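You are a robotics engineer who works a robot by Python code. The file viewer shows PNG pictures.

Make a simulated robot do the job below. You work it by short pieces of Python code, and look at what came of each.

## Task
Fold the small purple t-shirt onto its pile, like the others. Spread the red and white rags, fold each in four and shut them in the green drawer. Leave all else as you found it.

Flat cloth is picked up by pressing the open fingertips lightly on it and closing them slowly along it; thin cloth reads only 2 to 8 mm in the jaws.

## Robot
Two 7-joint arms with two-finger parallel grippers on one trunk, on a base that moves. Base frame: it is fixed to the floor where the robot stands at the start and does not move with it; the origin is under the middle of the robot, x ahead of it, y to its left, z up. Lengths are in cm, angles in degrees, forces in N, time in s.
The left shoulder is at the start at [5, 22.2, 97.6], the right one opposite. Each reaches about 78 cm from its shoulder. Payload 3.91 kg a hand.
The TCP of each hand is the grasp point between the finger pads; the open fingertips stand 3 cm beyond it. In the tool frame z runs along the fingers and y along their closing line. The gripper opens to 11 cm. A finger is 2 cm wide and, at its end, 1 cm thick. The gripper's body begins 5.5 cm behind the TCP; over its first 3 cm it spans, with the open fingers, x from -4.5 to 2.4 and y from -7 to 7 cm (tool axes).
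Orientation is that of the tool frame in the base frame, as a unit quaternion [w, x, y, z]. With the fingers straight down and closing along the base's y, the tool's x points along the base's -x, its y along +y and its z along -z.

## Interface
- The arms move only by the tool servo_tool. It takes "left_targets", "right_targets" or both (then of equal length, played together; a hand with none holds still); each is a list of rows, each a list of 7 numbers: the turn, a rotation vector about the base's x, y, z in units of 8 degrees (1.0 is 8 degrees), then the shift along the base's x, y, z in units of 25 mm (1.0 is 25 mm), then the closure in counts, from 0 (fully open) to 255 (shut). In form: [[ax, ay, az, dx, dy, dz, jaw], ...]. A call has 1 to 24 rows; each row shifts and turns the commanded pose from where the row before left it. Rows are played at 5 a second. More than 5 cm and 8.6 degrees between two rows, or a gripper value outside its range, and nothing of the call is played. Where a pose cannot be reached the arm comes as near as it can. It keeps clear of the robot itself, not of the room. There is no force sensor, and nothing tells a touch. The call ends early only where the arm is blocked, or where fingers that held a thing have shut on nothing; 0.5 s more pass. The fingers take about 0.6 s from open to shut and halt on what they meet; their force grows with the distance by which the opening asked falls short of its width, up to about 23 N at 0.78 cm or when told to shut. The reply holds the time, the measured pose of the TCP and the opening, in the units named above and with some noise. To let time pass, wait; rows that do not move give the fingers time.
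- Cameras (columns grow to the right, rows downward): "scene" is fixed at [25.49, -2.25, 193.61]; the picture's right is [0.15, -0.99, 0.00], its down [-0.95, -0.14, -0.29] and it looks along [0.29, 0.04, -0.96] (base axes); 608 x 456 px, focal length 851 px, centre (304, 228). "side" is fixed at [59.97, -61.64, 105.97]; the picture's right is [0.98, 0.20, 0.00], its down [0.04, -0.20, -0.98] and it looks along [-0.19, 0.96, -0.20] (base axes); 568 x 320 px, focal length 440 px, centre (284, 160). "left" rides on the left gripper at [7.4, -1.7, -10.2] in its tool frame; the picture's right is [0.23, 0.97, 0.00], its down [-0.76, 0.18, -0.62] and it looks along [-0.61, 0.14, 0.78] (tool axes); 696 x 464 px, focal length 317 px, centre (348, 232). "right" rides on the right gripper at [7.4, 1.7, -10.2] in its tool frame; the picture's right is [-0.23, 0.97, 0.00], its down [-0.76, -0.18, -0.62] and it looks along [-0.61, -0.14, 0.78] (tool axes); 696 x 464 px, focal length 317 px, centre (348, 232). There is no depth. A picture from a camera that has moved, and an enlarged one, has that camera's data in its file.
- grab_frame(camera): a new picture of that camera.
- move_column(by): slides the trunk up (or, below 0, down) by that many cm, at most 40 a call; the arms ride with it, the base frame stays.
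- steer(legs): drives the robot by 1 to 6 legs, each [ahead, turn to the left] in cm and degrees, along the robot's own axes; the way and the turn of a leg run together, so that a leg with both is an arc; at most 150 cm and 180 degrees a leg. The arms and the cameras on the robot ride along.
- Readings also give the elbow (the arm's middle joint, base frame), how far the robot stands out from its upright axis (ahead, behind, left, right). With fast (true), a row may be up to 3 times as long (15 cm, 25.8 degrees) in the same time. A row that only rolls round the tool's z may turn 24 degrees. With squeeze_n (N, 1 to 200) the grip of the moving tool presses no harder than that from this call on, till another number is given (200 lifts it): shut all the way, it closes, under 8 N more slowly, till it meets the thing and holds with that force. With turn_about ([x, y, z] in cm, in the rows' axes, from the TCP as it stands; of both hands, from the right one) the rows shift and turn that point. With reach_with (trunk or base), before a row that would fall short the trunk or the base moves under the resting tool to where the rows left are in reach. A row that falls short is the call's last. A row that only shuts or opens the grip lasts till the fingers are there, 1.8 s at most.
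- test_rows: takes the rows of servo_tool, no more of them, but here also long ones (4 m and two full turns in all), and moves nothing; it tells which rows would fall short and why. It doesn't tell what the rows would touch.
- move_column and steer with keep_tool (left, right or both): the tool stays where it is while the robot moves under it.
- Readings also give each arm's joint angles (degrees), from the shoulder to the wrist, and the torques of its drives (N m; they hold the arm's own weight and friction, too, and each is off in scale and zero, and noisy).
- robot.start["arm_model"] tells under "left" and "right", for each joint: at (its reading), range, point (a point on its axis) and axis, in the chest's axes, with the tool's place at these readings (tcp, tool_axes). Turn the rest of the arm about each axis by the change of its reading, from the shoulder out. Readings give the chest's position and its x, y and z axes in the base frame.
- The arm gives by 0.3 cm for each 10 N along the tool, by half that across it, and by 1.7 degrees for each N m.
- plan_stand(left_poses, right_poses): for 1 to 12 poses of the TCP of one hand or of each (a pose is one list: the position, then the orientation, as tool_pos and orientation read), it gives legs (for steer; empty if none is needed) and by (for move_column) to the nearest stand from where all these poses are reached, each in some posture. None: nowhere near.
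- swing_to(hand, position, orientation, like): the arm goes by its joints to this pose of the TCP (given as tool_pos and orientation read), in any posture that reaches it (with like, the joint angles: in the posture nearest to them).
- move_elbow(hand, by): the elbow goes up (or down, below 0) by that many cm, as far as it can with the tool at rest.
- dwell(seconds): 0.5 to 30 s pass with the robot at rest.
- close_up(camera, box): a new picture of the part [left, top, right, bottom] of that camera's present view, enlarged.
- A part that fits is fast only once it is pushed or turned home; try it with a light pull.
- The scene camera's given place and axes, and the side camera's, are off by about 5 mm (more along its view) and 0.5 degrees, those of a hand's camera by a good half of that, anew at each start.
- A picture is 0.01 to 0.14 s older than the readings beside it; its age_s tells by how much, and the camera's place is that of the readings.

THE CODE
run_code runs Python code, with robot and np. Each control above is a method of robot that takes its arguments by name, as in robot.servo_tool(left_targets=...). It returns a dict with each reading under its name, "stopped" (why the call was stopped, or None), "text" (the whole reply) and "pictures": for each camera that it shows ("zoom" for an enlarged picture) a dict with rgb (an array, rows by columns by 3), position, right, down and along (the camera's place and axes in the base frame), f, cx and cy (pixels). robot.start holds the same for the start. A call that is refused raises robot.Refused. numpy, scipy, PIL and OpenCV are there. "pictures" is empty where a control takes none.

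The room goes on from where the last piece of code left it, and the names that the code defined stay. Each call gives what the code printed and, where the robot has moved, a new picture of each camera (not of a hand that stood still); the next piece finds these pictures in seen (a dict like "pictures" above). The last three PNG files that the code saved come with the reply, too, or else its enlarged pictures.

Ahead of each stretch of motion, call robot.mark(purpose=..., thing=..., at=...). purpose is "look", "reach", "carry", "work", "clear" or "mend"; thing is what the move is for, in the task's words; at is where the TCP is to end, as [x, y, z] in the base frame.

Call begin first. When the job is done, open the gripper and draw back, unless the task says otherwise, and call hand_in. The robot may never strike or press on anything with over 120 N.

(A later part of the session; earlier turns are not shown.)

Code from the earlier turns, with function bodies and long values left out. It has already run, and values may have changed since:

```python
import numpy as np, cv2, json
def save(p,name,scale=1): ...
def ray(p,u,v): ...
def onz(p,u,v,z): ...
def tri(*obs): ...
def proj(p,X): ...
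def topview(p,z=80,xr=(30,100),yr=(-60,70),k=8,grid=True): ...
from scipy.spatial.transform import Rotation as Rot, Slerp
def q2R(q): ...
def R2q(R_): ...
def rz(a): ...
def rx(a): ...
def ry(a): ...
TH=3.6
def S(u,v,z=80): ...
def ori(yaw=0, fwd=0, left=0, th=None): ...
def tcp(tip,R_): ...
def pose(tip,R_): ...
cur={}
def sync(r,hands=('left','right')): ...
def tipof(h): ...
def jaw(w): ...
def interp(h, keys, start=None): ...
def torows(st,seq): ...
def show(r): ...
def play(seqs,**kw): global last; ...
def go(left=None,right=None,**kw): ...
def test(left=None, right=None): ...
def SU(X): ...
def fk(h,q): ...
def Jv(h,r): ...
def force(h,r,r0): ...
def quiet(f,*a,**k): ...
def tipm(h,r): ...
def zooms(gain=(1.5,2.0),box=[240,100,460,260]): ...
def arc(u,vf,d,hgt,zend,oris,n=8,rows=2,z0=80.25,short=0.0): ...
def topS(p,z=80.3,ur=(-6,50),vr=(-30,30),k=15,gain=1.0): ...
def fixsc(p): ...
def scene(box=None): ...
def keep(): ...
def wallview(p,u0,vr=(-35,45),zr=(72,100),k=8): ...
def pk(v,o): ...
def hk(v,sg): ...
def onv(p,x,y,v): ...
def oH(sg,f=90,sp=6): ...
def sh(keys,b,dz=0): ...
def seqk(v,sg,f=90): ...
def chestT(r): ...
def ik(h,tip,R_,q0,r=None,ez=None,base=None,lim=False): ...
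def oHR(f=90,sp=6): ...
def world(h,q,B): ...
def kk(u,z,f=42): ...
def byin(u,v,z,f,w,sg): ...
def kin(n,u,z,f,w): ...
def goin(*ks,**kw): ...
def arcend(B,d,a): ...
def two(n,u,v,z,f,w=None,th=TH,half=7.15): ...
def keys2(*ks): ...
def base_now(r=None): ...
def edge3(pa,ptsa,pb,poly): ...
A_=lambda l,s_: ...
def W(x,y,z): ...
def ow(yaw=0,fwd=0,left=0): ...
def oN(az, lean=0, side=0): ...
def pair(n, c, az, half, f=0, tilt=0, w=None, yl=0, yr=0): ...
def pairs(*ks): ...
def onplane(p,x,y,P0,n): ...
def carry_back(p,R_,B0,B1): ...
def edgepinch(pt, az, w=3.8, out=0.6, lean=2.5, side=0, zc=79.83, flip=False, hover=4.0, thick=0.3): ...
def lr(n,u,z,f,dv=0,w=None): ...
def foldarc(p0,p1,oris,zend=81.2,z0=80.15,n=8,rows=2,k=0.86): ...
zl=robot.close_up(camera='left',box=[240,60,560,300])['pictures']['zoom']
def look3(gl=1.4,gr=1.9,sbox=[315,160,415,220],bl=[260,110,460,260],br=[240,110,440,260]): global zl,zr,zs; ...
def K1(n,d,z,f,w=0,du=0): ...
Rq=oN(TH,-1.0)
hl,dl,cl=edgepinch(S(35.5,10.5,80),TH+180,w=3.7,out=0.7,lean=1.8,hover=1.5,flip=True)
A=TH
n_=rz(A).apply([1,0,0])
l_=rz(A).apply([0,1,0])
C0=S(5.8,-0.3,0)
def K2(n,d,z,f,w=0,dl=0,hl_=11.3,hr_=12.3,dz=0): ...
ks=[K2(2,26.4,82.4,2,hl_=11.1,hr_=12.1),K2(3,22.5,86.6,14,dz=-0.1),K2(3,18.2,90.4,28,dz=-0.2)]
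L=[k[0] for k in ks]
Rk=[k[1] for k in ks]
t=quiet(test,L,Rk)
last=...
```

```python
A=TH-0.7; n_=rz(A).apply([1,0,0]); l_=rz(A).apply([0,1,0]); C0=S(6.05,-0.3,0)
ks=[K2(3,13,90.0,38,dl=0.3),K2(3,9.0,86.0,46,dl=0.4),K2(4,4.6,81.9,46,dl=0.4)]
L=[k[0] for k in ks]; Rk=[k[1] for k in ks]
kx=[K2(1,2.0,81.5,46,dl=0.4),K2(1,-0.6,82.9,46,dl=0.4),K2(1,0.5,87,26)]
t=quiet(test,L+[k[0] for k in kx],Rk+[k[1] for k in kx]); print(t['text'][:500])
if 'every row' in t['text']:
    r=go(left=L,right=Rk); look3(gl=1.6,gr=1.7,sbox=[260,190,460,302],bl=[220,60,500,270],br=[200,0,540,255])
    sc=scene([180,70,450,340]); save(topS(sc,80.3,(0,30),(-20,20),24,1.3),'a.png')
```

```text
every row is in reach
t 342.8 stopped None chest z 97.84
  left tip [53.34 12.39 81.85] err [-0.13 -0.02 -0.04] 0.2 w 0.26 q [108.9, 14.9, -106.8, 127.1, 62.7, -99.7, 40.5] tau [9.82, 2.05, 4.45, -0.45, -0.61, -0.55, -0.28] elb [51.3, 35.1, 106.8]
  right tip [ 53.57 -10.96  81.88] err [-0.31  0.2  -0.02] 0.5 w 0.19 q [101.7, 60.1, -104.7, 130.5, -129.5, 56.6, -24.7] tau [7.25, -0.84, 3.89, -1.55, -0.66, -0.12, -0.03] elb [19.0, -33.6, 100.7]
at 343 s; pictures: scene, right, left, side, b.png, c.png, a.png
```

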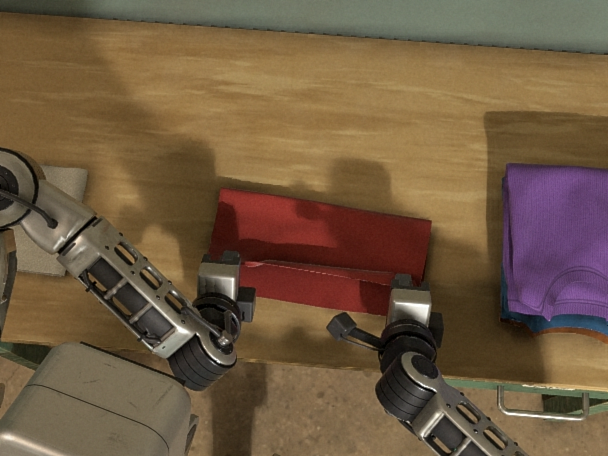

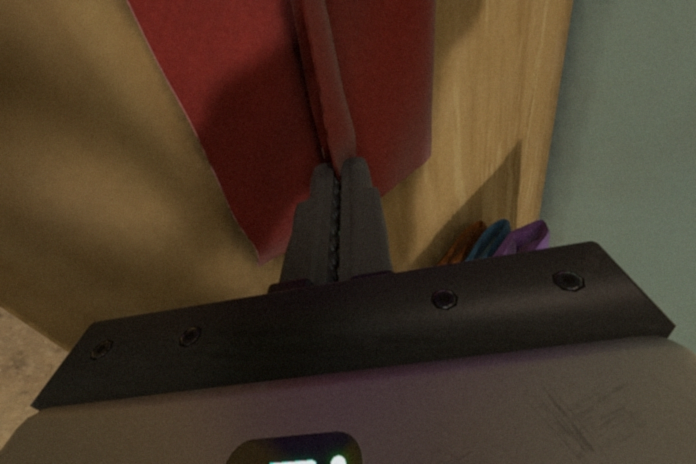

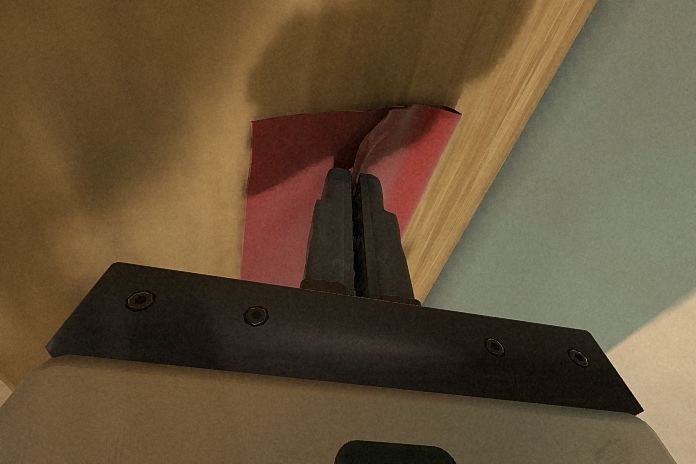

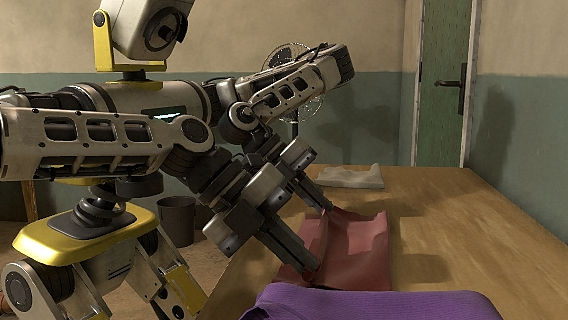

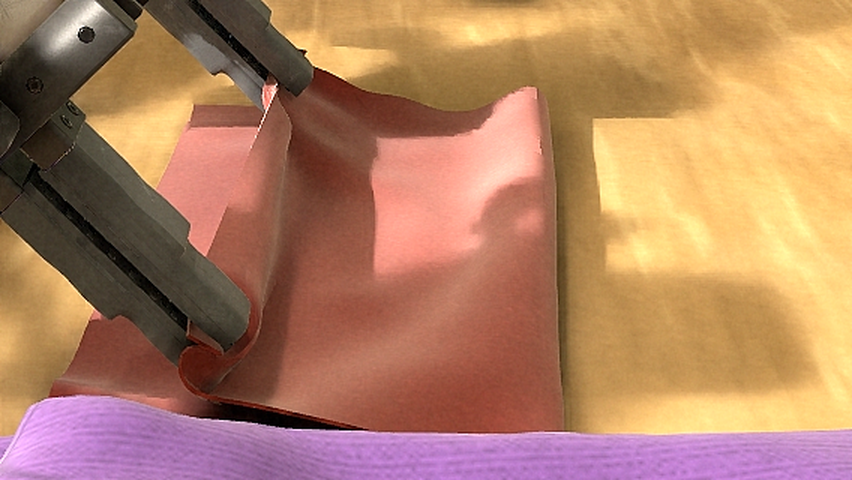

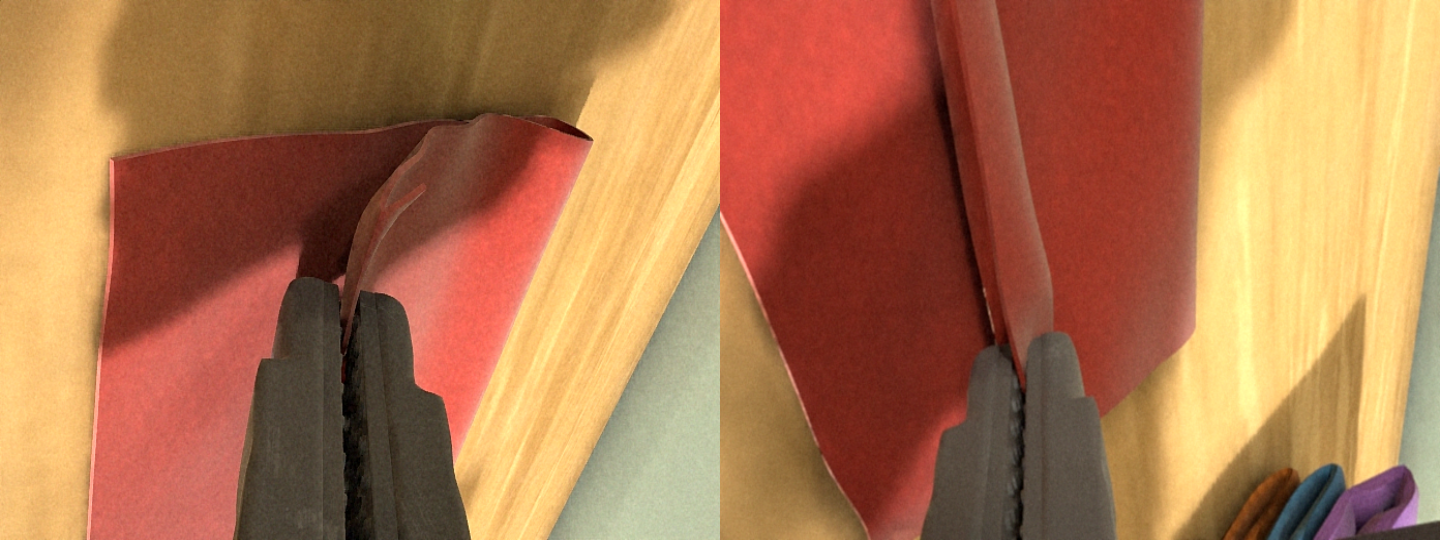

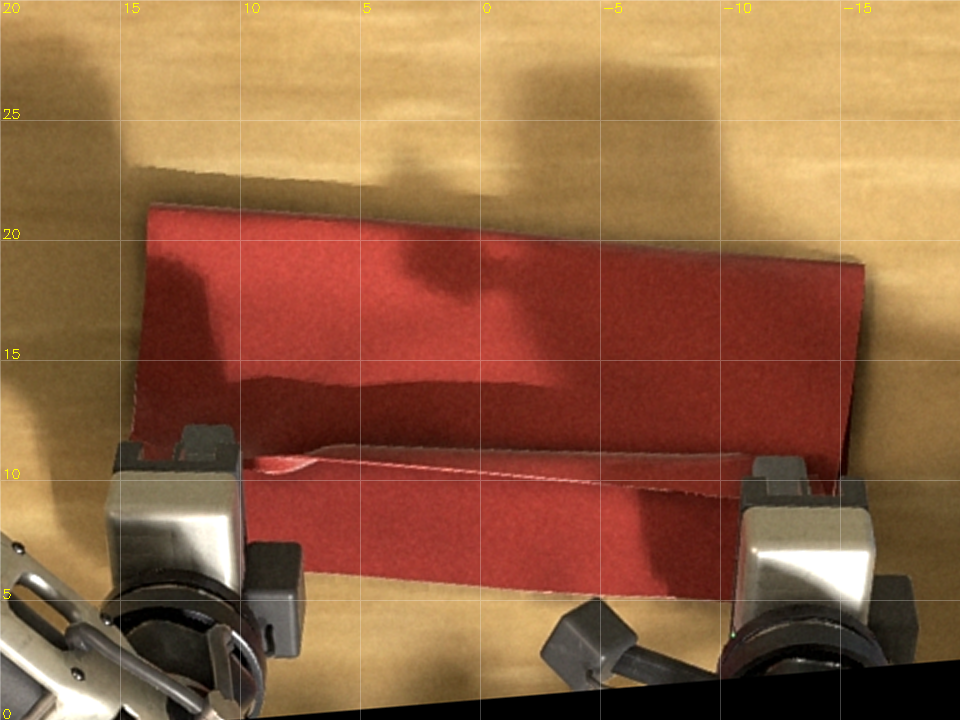

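```python
z2=robot.close_up(camera='side',box=[280,250,350,295])['pictures']['zoom']; save(np.clip(z2['rgb']*2.2,0,255),'a.png',1.8)
z1=robot.close_up(camera='right',box=[250,0,450,200])['pictures']['zoom']; save(np.clip(z1['rgb']*2.4,0,255),'b.png',1.6)
sc=scene([300,230,440,330]); save(np.clip(sc['rgb']*1.8,0,255),'c.png',1.6)
```

```text
at 343 s; pictures: a.png, b.png, c.png
```

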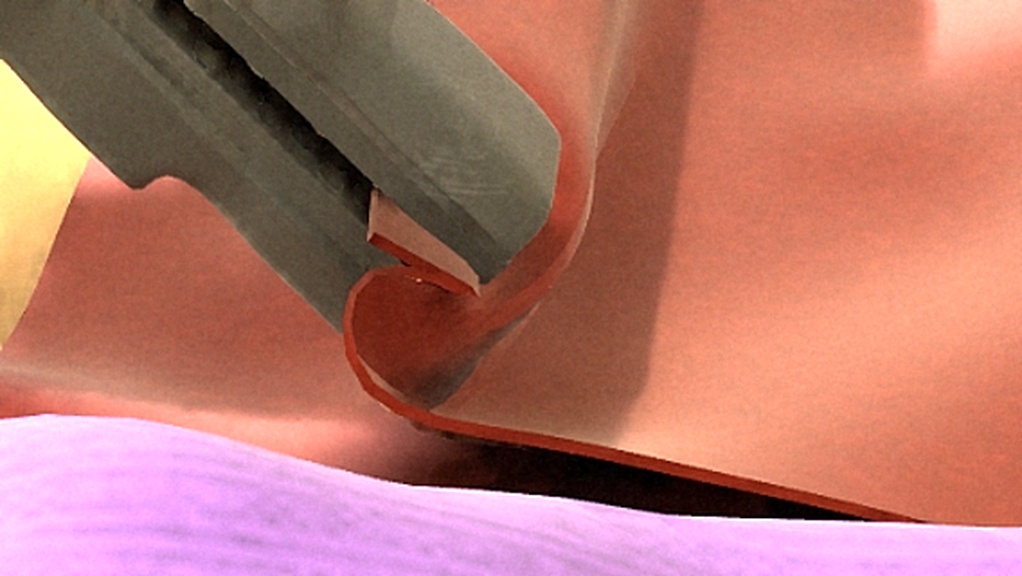

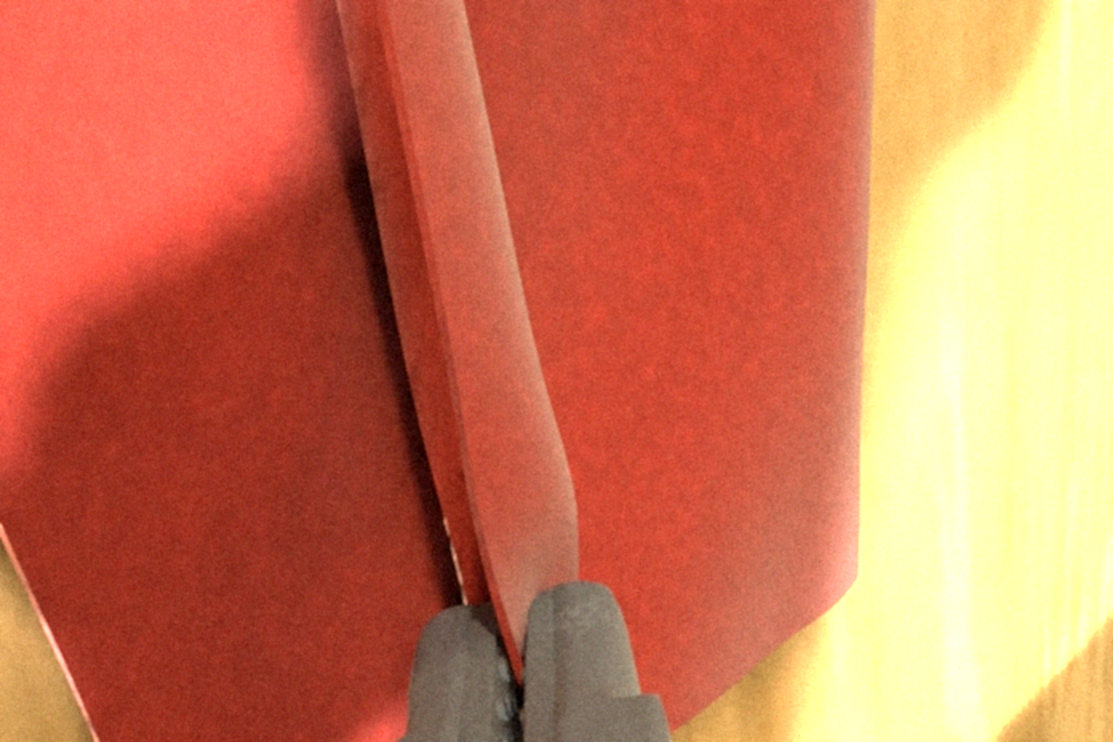

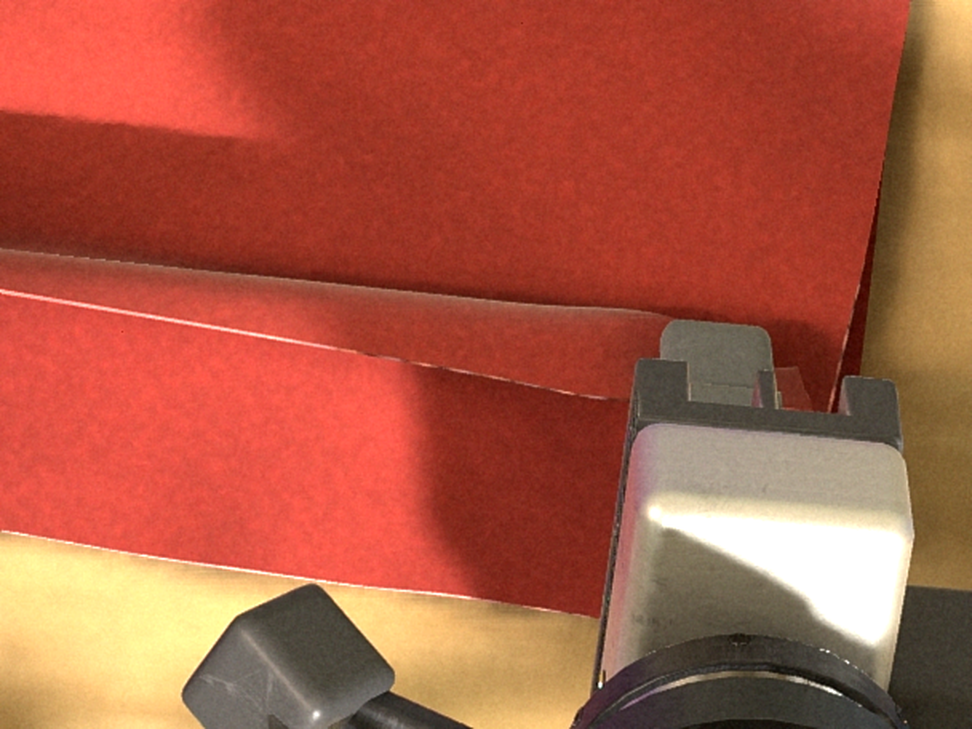

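```python
Rr=ori(-90,46,0,th=TH-4)
print(SU(tipof('left')),SU(tipof('right')))
L=[(3,S(10.2,10.9,81.7),Rr,0)]; Rk=[(3,S(8.7,-11.9,81.9),Rr,0)]
r=go(left=L,right=Rk); look3(gl=1.6,gr=2.0,sbox=[260,190,460,302],bl=[220,60,500,270],br=[200,0,540,255])
sc=scene([180,70,450,340]); save(topS(sc,80.3,(0,30),(-20,20),24,1.3),'a.png')
```

```text
[11.19 10.94 81.9 ] [ 10.1  -12.65  81.9 ]
t 344.0 stopped None chest z 97.83
  left tip [52.4  12.32 81.69] err [-0.09 -0.    0.01] 0.4 w 0.26 q [109.0, 15.2, -106.7, 129.7, 61.6, -99.0, 40.0] tau [9.71, 1.73, 4.52, -0.83, -0.81, -0.24, -0.24] elb [51.3, 35.3, 106.8]
  right tip [ 52.13 -10.39  81.83] err [-0.29  0.12 -0.06] 0.6 w 0.19 q [101.3, 59.6, -104.0, 134.2, -132.1, 61.9, -18.3] tau [7.14, -1.24, 4.1, -0.96, -0.64, -0.37, -0.02] elb [19.3, -33.6, 100.6]
at 344 s; pictures: scene, right, left, side, b.png, c.png, a.png
```

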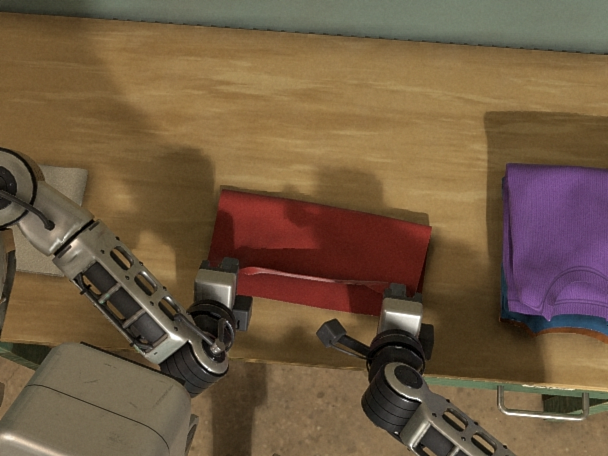

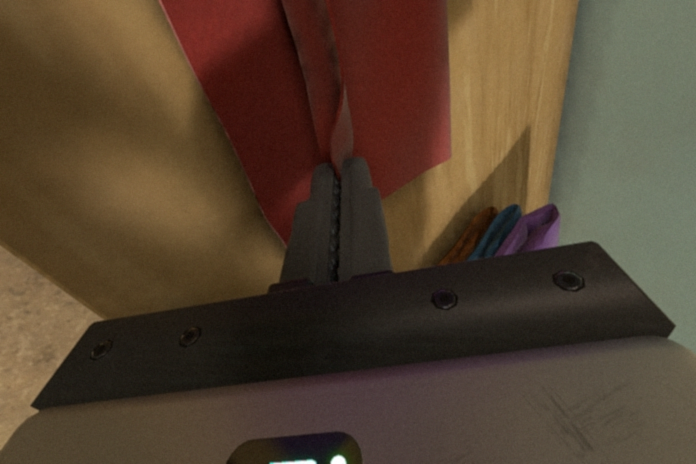

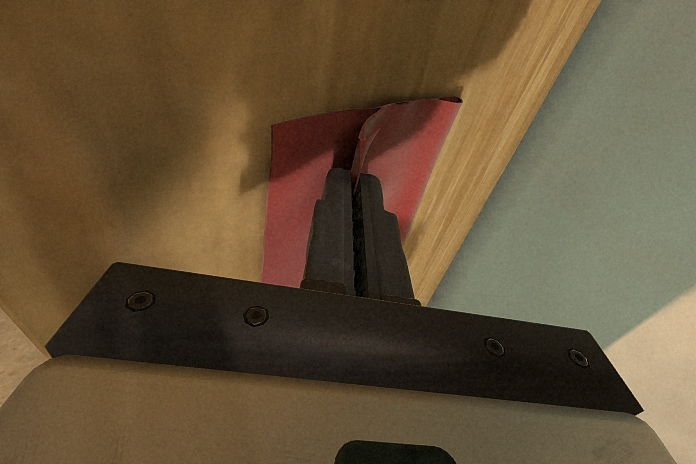

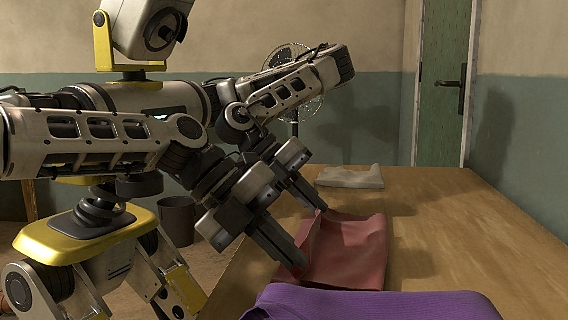

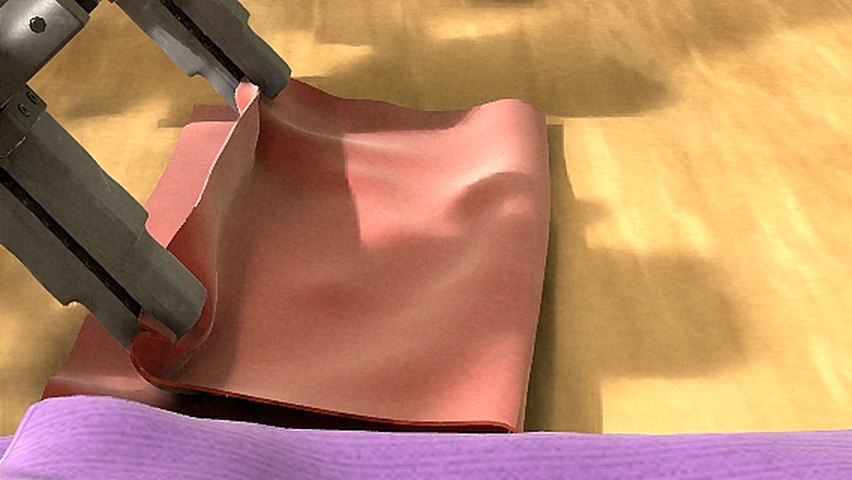

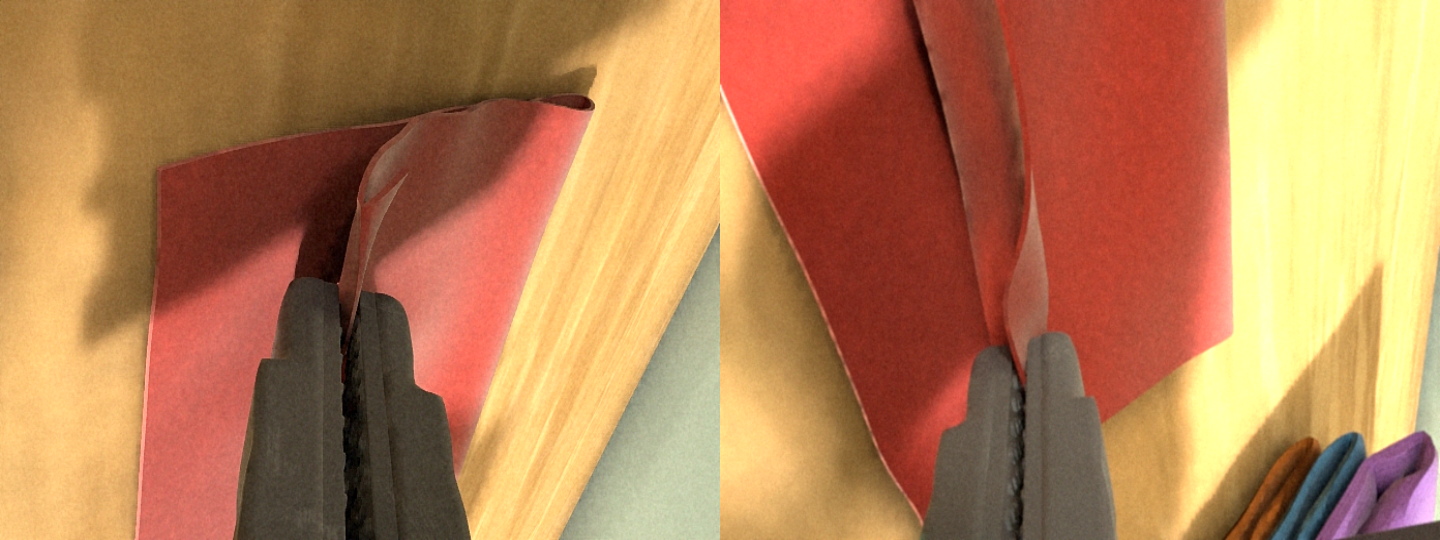

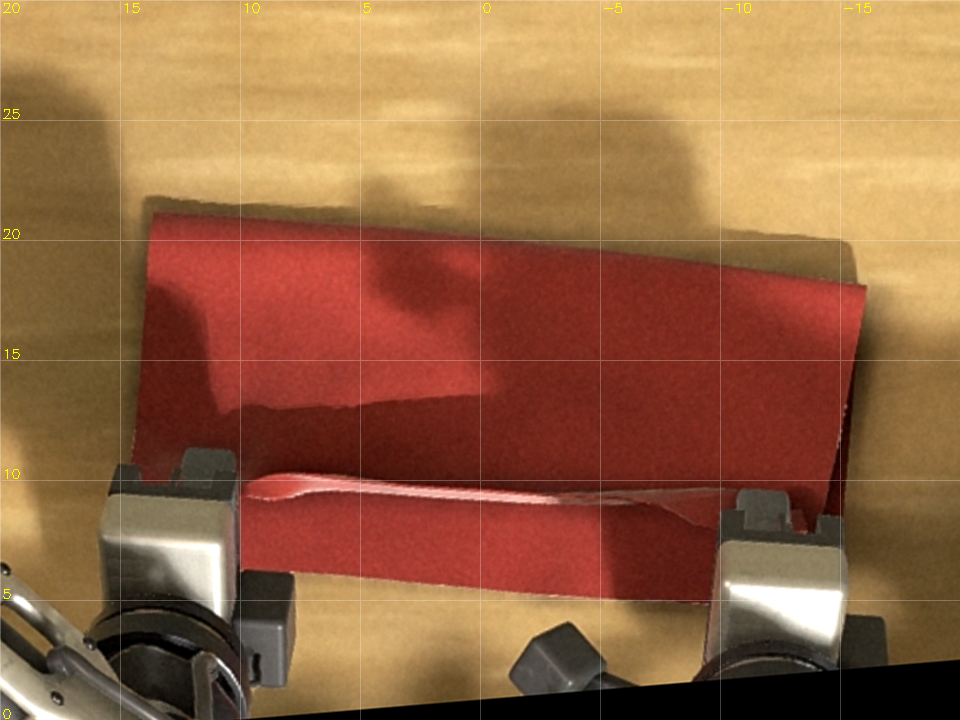

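```python
Ru=ori(-90,26,0,th=TH-4)
L=[(2,S(10.2,10.9,81.8),Rr,1.3),(3,S(6.6,11.1,82.3),Rr,1.3),(3,S(6.5,11.1,86.5),Ru,2)]
Rk=[(2,S(8.7,-11.9,81.9),Rr,1.3),(3,S(5.2,-11.8,82.4),Rr,1.3),(3,S(5.0,-11.8,86.5),Ru,2)]
robot.mark(purpose='clear',thing='red rag',at=tcp(L[-1][1],Ru).tolist())
t=quiet(test,L,Rk); print(t['text'][:500])
if 'every row' in t['text']:
    r=go(left=L,right=Rk); look3(gl=1.6,gr=2.0,sbox=[260,190,460,302],bl=[220,60,500,270],br=[200,0,540,255])
    sc=scene([180,70,450,340]); save(topS(sc,80.3,(0,30),(-20,20),24,1.3),'a.png')
```

```text
every row is in reach
t 347.0 stopped None chest z 97.77
  left tip [48.64 12.29 86.5 ] err [-0.15  0.01  0.  ] 0.3 w 1.97 q [115.5, 21.4, -94.3, 124.3, 89.4, -92.9, 27.3] tau [9.63, 1.86, 5.49, -2.06, -0.49, -0.13, -0.16] elb [50.1, 38.8, 109.9]
  right tip [ 48.45 -10.43  86.49] err [-0.29  0.19 -0.02] 0.7 w 2.11 q [114.5, 55.7, -99.2, 126.2, -93.4, 75.3, -34.0] tau [7.31, -2.01, 4.02, -1.93, -0.54, -0.36, 0.03] elb [20.0, -32.5, 105.1]
at 347 s; pictures: scene, right, left, side, b.png, c.png, a.png
```

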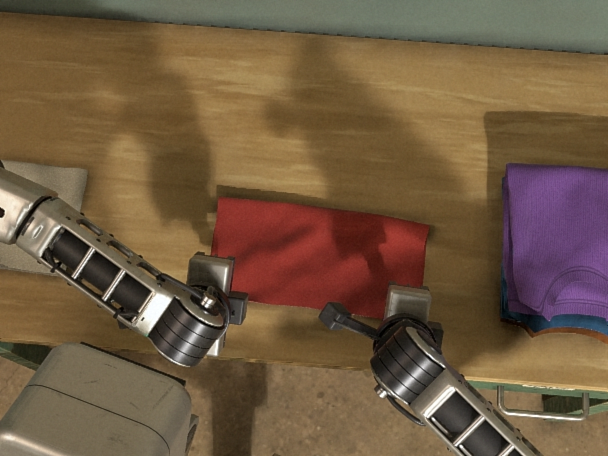

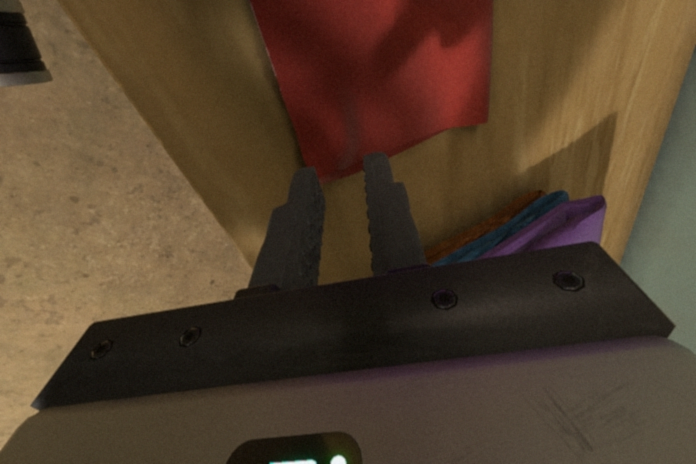

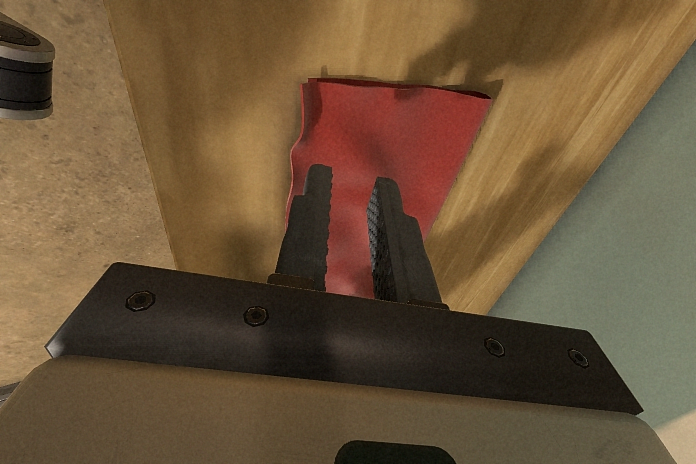

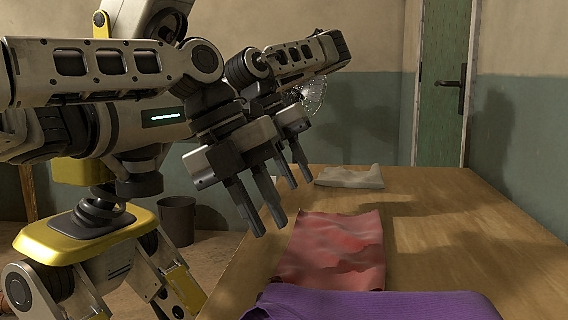

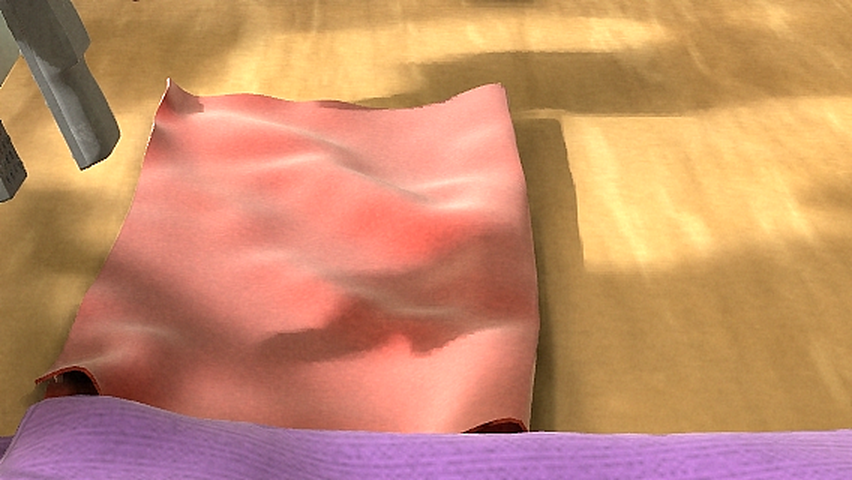

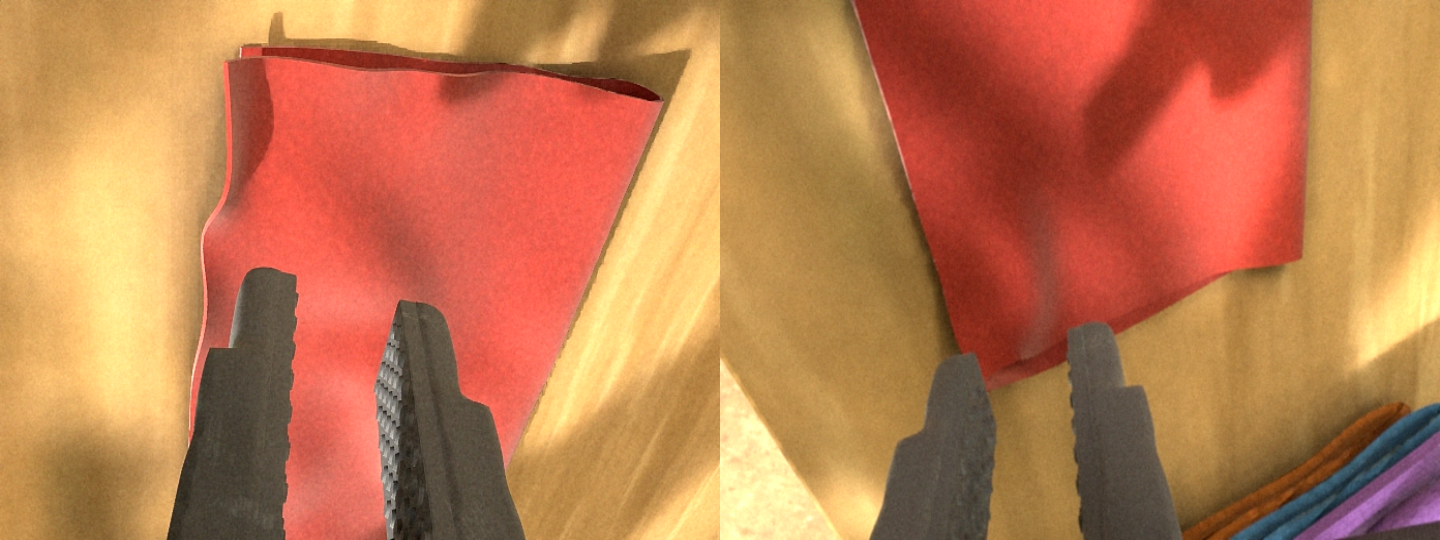

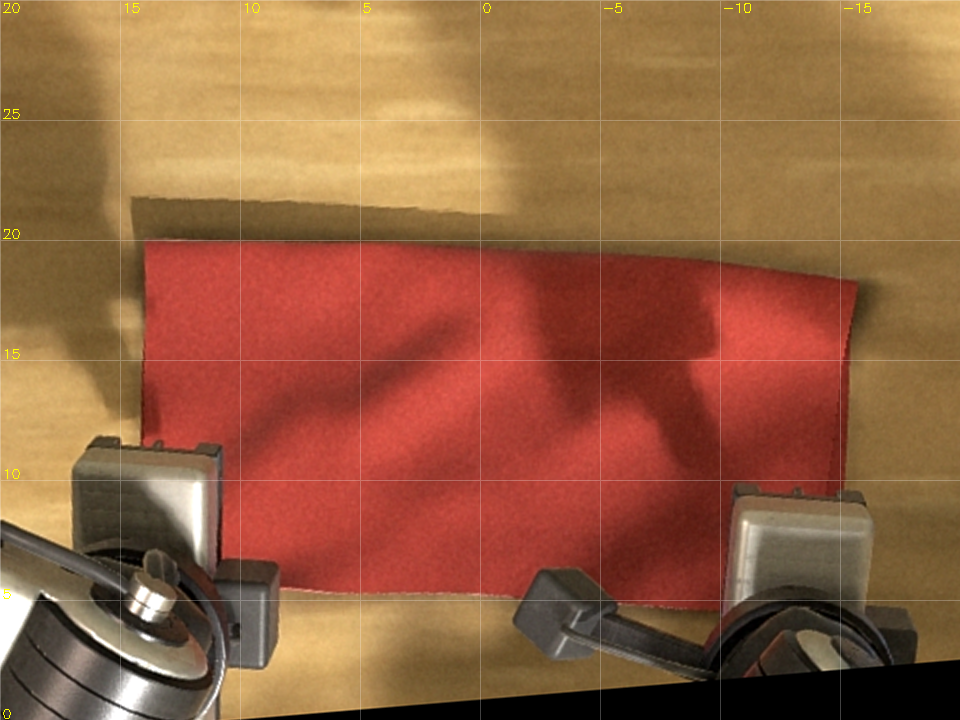

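```python
def BS(u,v,hd,z=97.7):
    p=S(u,v,0); return (p[0],p[1],TH+hd,z)
def chain(h,poses,base,ez=None,q=None):
    q=last[h+'_joint angles'] if q is None else q
    for nm,t_,R_ in poses:
        q,e,el=ik(h,t_,R_,q,ez=ez,base=base,lim=True); print('  ',h,nm,q,e,np.round(SU(el)))
    return q
print(np.round(SU(W(*base_now()[:2],0)),1),base_now())
Rd=ori(-90,50,0)
drawer=[('pre',S(-10,-34.5,75),Rd),('grip',S(-4.6,-34.5,70),Rd),('mid',S(-18,-34.5,70),Rd),('open',S(-33,-34.5,70),Rd)]
t=test(None,[(1,S(-8,-25,85),Rd,2)]+[(1,p[1],p[2],2) for p in drawer])
chain('right',drawer,base_now())
redR=[('hov',S(12.8,13,84),ori(0,0,0)),('pinch',S(12.8,12,80.2),ori(0,0,0)),('drag',S(12.8,18,81),ori(0,0,0)),('top',S(12,6,90.5),ori(0,0,38)),('end',S(11.5,-6.5,84),ori(0,0,46))]
chain('right',redR,base_now(),ez=103)
redL=[('hov',S(11.3,-14,84),ori(0,0,0)),('pinch',S(11.3,-13,80.2),ori(0,0,0)),('top',S(12,0,90.5),ori(0,0,-38)),('end',S(12.7,11.5,84),ori(0,0,-46)),('out',S(12.7,15.5,85),ori(0,0,-44))]
for b in [(-30,18.6,-50),(-27,13,-45),(-24,15,-30)]:
    print(b); chain('left',redL,BS(*b),ez=105); chain('right',drawer,BS(*b))
```

```text
[-30.   18.6   0. ] (11.87, 17.51, -16.33812847888162, 97.77)
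right hand would fall short: row 5 (row 5: joint 2, 7 at its end (1 is at the shoulder); short by 3.9 cm and 0.0 degrees; another posture of the arm reaches the last pose; with reach_with the robot looks for a place from which the rows are in reach)
   right pre [ 114.  122. -121.  121.  -86.   40. -117.] 0.0 [-54. -24.  91.]
   right grip [ 114.  106. -136.  114.  -92.   23. -108.] 0.0 [-48. -29.  94.]
   right mid [ 110.  136. -124.  118.  -75.   41. -142.] 0.0 [-58. -18.  90.]
   right open [  93.  147. -115.  108.  -49.   53. -172.] 1.81 [-62. -13.  96.]
   right hov [ 100.   -4.  -87.   73.  -81.   95. -122.] 0.0 [ -5. -11. 103.]
   right pinch [ 100.   -2.  -95.   76.  -79.   88. -123.] 0.0 [ -5. -12. 103.]
   right drag [ 101.  -12.  -93.   67.  -78.   89. -121.] 0.0 [ -3.  -6. 103.]
   right top [ 101.   26.  -87.   84.  -52.   75. -143.] 0.0 [-12. -24. 103.]
   right end [ 101.   40. -105.   78.  -34.   74. -172.] 0.21 [-17. -29. 102.]
(-30, 18.6, -50)
   left hov [106.  23. -99.  76. 105. -91. 102.] 0.0 [ 15.  14. 105.]
   left pinch [ 106.   25. -107.   81.  106.  -83.  103.] 0.0 [ 16.  15. 105.]
   left top [ 144.   74. -126.  130.  102.  -57.  104.] 0.0 [ 16.  42. 105.]
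   left end [ 59. 118. -63. 143. 115. -34.  66.] 0.0 [  4.  54. 105.]
   left out [ 66. 127. -67. 142. 125. -42.  55.] 0.0 [ -0.  56. 105.]
   right pre [  81.   64.  -95.  102.  -80.   30. -111.] 0.0 [-54. -27.  95.]
   right grip [  77.   52.  -97.   92.  -83.   24. -110.] 0.0 [-48. -29.  93.]
   right mid [  70.   76.  -93.  106.  -68.   25. -133.] 0.0 [-60. -24.  94.]
   right open [  75.   98. -104.  107.  -38.   35. -172.] 0.0 [-68. -17.  98.]
(-27, 13, -45)
   left hov [106.  25. -96.  90. 104. -91. 109.] 0.0 [ 19.  14. 105.]
   left pinch [ 106.   27. -103.   94.  104.  -83.  110.] 0.0 [ 19.  15. 105.]
   left top [ 156.   76. -135.  137.  106.  -57.  103.] 0.01 [ 16.  42. 105.]
   left end [ 64. 124. -68. 144. 127. -39.  50.] 0.93 [  1.  52. 105.]
   left out [ 69. 133. -71. 144. 133. -47.  42.] 0.35 [ -4.  54. 105.]
   right pre [  94.   79. -113.  122.  -97.   24.  -93.] 0.0 [-54. -31.  97.]
   right grip [  83.   66. -108.  112. -114.   19.  -77.] 0.0 [-48. -35.  95.]
   right mid [  82.   92. -112.  123.  -78.   18. -125.] 0.01 [-60. -28.  97.]
   right open [  97.  122. -122.  119.  -54.   42. -166.] 0.0 [-68. -15.  95.]
(-24, 15, -30)
   left hov [105.  -2. -94.  69. 105. -91. 101.] 0.0 [ 15.  14. 105.]
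   left pinch [ 105.   -0. -102.   74.  108.  -83.  102.] 0.0 [ 15.  15. 105.]
   left top [111.  52. -91. 128.  98. -58. 110.] 0.0 [ 19.  41. 105.]
   left end [ 150.   82. -147.  144.   99.  -41.   86.] 0.79 [  9.  55. 102.]
   left out [ 30. 106. -28. 144. 118. -39.  66.] 0.29 [  4.  58. 105.]
   right pre [ 111.  117. -123.  128.  -86.   37. -116.] 0.0 [-54. -24.  92.]
   right grip [ 109.   99. -136.  121. -100.   19. -100.] 0.0 [-48. -31.  95.]
   right mid [ 109.  133. -127.  124.  -74.   41. -144.] 0.0 [-57. -18.  90.]
   right open [  98.  147. -115.  111.  -54.   60. -172.] 1.31 [-60. -10.  93.]
at 347 s; pictures: scene, side
```

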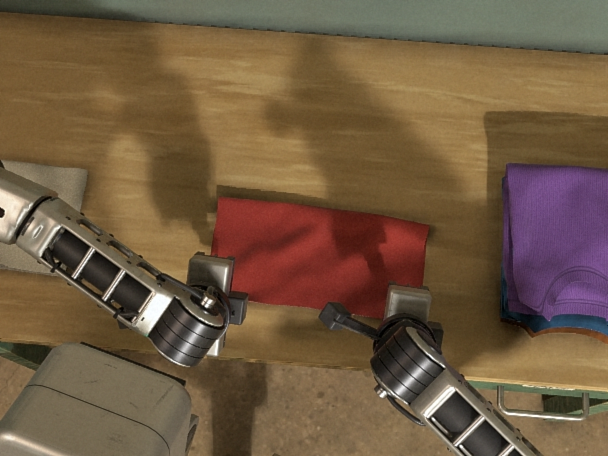

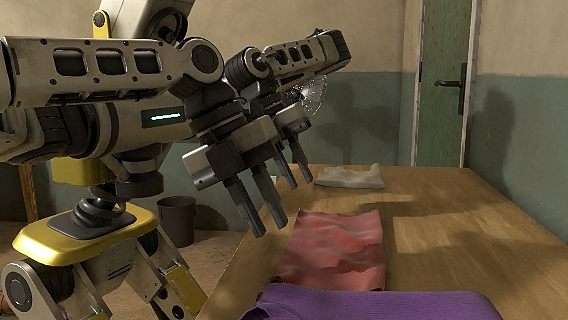

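```python
save(topS(zl,80.15,(2,24),(6,20),40,1.6),'a.png')
hr,dr,cr=edgepinch(S(11.4,14.25,80),TH-91,w=3.4,out=0.7,lean=3.0,hover=3.0,zc=79.88)
mid=Slerp([0,1],Rot.concatenate([cur['right']['R'],hr[1]]))(0.5)
Rk=[(6,S(8.5,0,87),mid,3.0),(6,)+hr]
L=[(4,S(9,22,90),ori(-80,14,0),3),(5,S(13,34,93),ori(-55,0,0),3.6)]
fold=[(1,S(11.4,12,80.1),hr[1],0),(1,S(11.4,15,90),ori(180,0,25),0),(1,S(11,6,90),ori(180,0,38),0),(1,S(11,-4,84),ori(180,0,44),0),(1,S(11,-8,85),ori(180,0,44),0)]
t=quiet(test,L+[L[-1]]*5,Rk+fold); print(t['text'][:500])
robot.mark(purpose='reach',thing='red rag',at=tcp(dr[1][1],hr[1]).tolist())
if 'every row' in t['text']:
    r=go(left=L,right=Rk)
    z1=robot.close_up(camera='right',box=[160,0,560,266])['pictures']['zoom']; save(np.clip(z1['rgb']*1.8,0,255),'b.png',1.6)
    save(topS(z1,80.15,(2,24),(6,20),40,1.8),'c.png')
```

```text
every row is in reach
t 349.9 stopped None chest z 97.81
  left tip [53.72 35.52 93.01] err [-0.12 -0.02  0.01] 0.4 w 3.67 q [118.4, 66.8, -88.5, 113.8, 112.5, -110.2, 15.7] tau [8.22, -3.02, 4.86, -1.53, -0.15, 0.11, -0.21] elb [41.8, 59.6, 104.3]
  right tip [53.21 14.87 82.89] err [-0.33  0.15 -0.12] 0.7 w 3.41 q [108.6, -5.0, -98.7, 77.3, -71.4, 87.3, 61.6] tau [10.0, 1.89, 3.92, -2.07, -0.14, -0.12, -0.05] elb [38.6, -8.7, 106.9]
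at 350 s; pictures: scene, right, left, side, a.png, b.png, c.png
```

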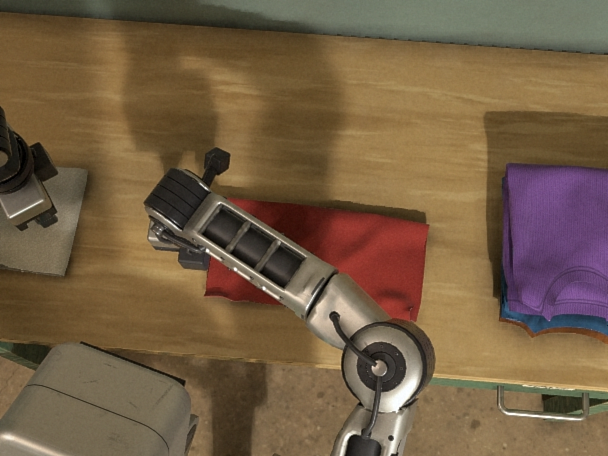

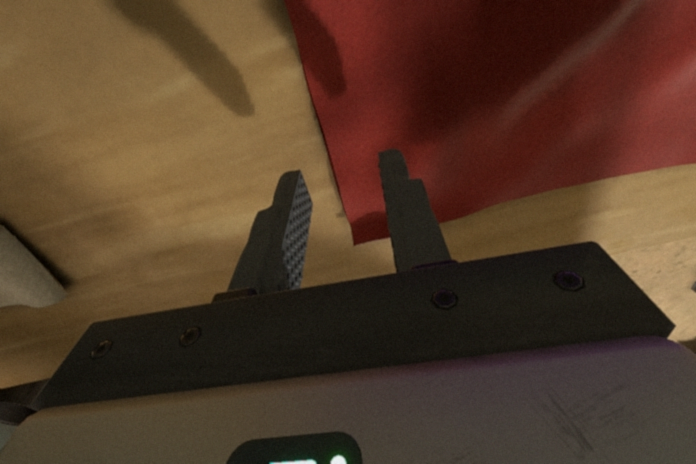

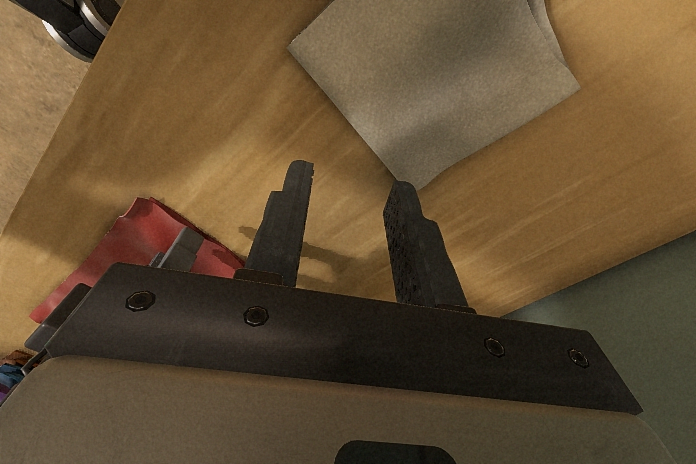

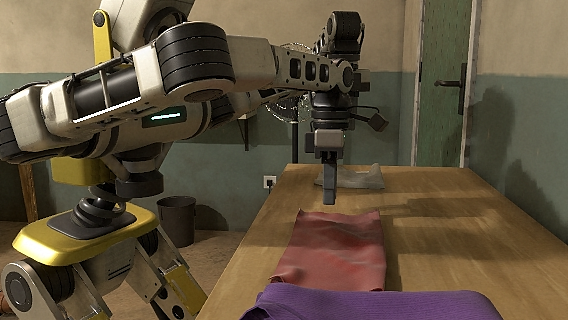

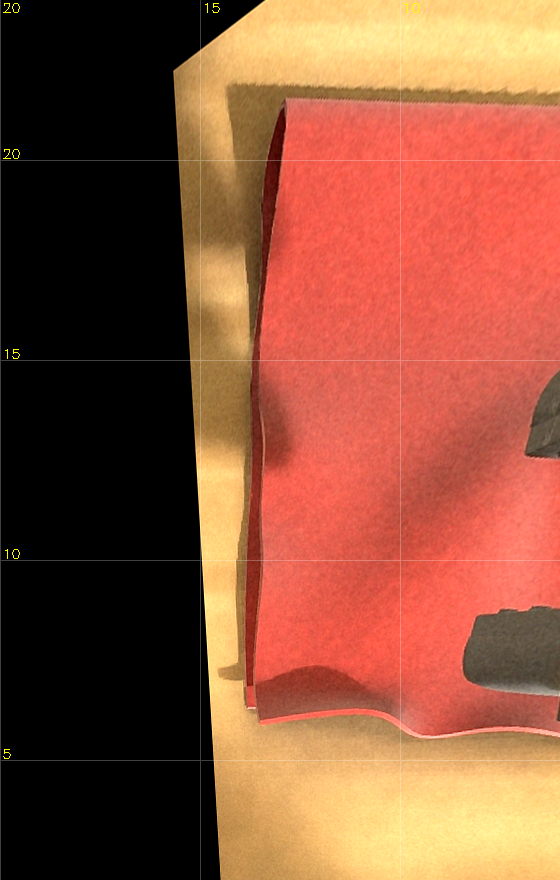

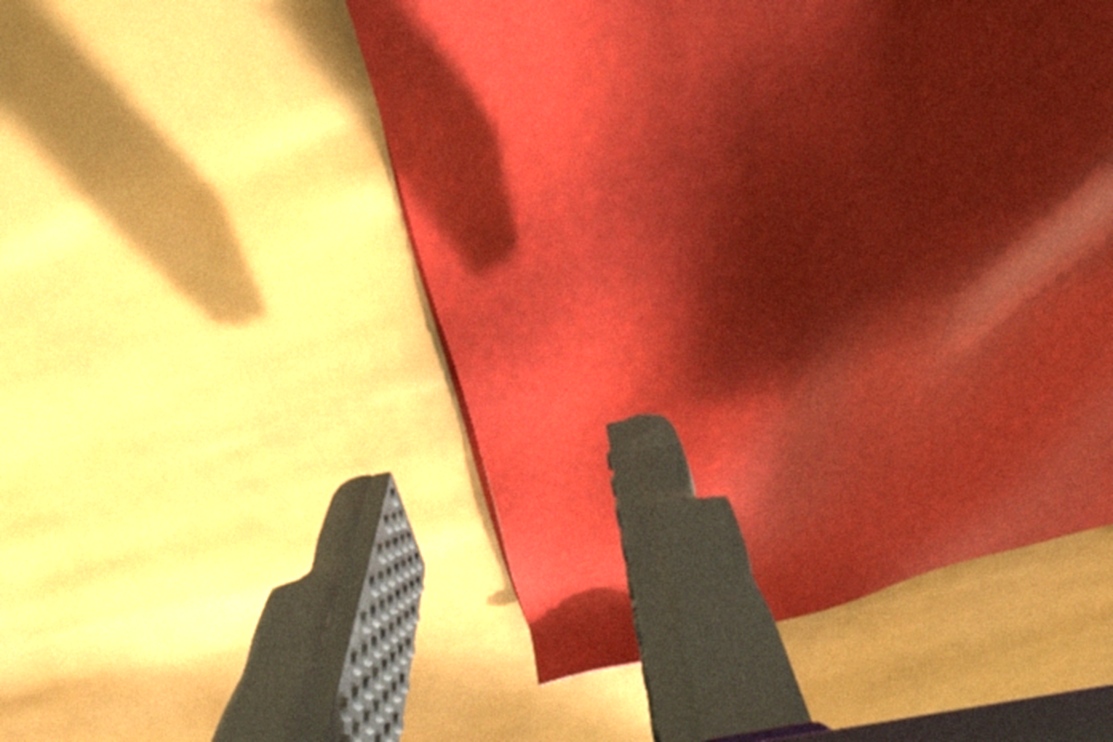

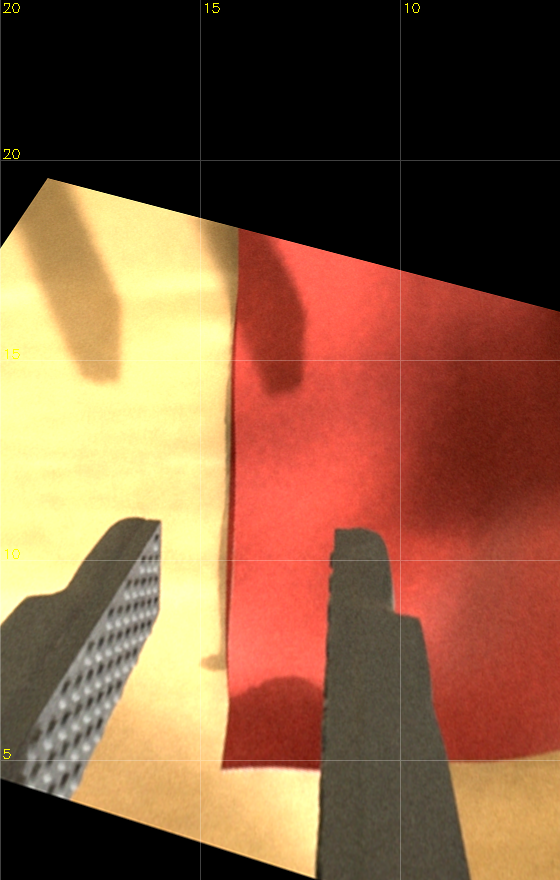

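```python
hr,dr,cr=edgepinch(S(11.5,14.2,80),TH-91,w=3.6,out=0.7,lean=3.2,hover=3.0,zc=79.92)
r=go(right=dr+cr); print(SU(tipof('right')))
z1=robot.close_up(camera='right',box=[200,40,500,240])['pictures']['zoom']; save(np.clip(z1['rgb']*2.0,0,255),'a.png',1.6)
z2=robot.close_up(camera='left',box=[60,170,260,300])['pictures']['zoom']; save(np.clip(z2['rgb']*1.6,0,255),'b.png',1.5)
sc=scene([170,180,300,320]); save(np.clip(sc['rgb']*1.5,0,255),'c.png',1.4)
```

```text
t 354.3 stopped None chest z 97.81
  left tip [53.69 35.51 93.02] err [-0.15 -0.03  0.02] 0.4 w 3.67 q [118.4, 66.8, -88.5, 113.8, 112.5, -110.2, 15.7] tau [8.06, -2.95, 4.95, -1.37, -0.1, 0.09, -0.24] elb [41.8, 59.6, 104.3]
  right tip [53.41 13.24 80.22] err [-0.34  0.15  0.21] 0.7 w 0.31 q [107.2, -2.4, -102.1, 80.7, -73.0, 83.3, 61.2] tau [8.07, 1.01, 2.69, -1.39, 0.08, -0.38, 0.02] elb [38.6, -10.1, 106.2]
[11.45 11.6  80.  ]
at 354 s; pictures: scene, right, side, a.png, b.png, c.png
```

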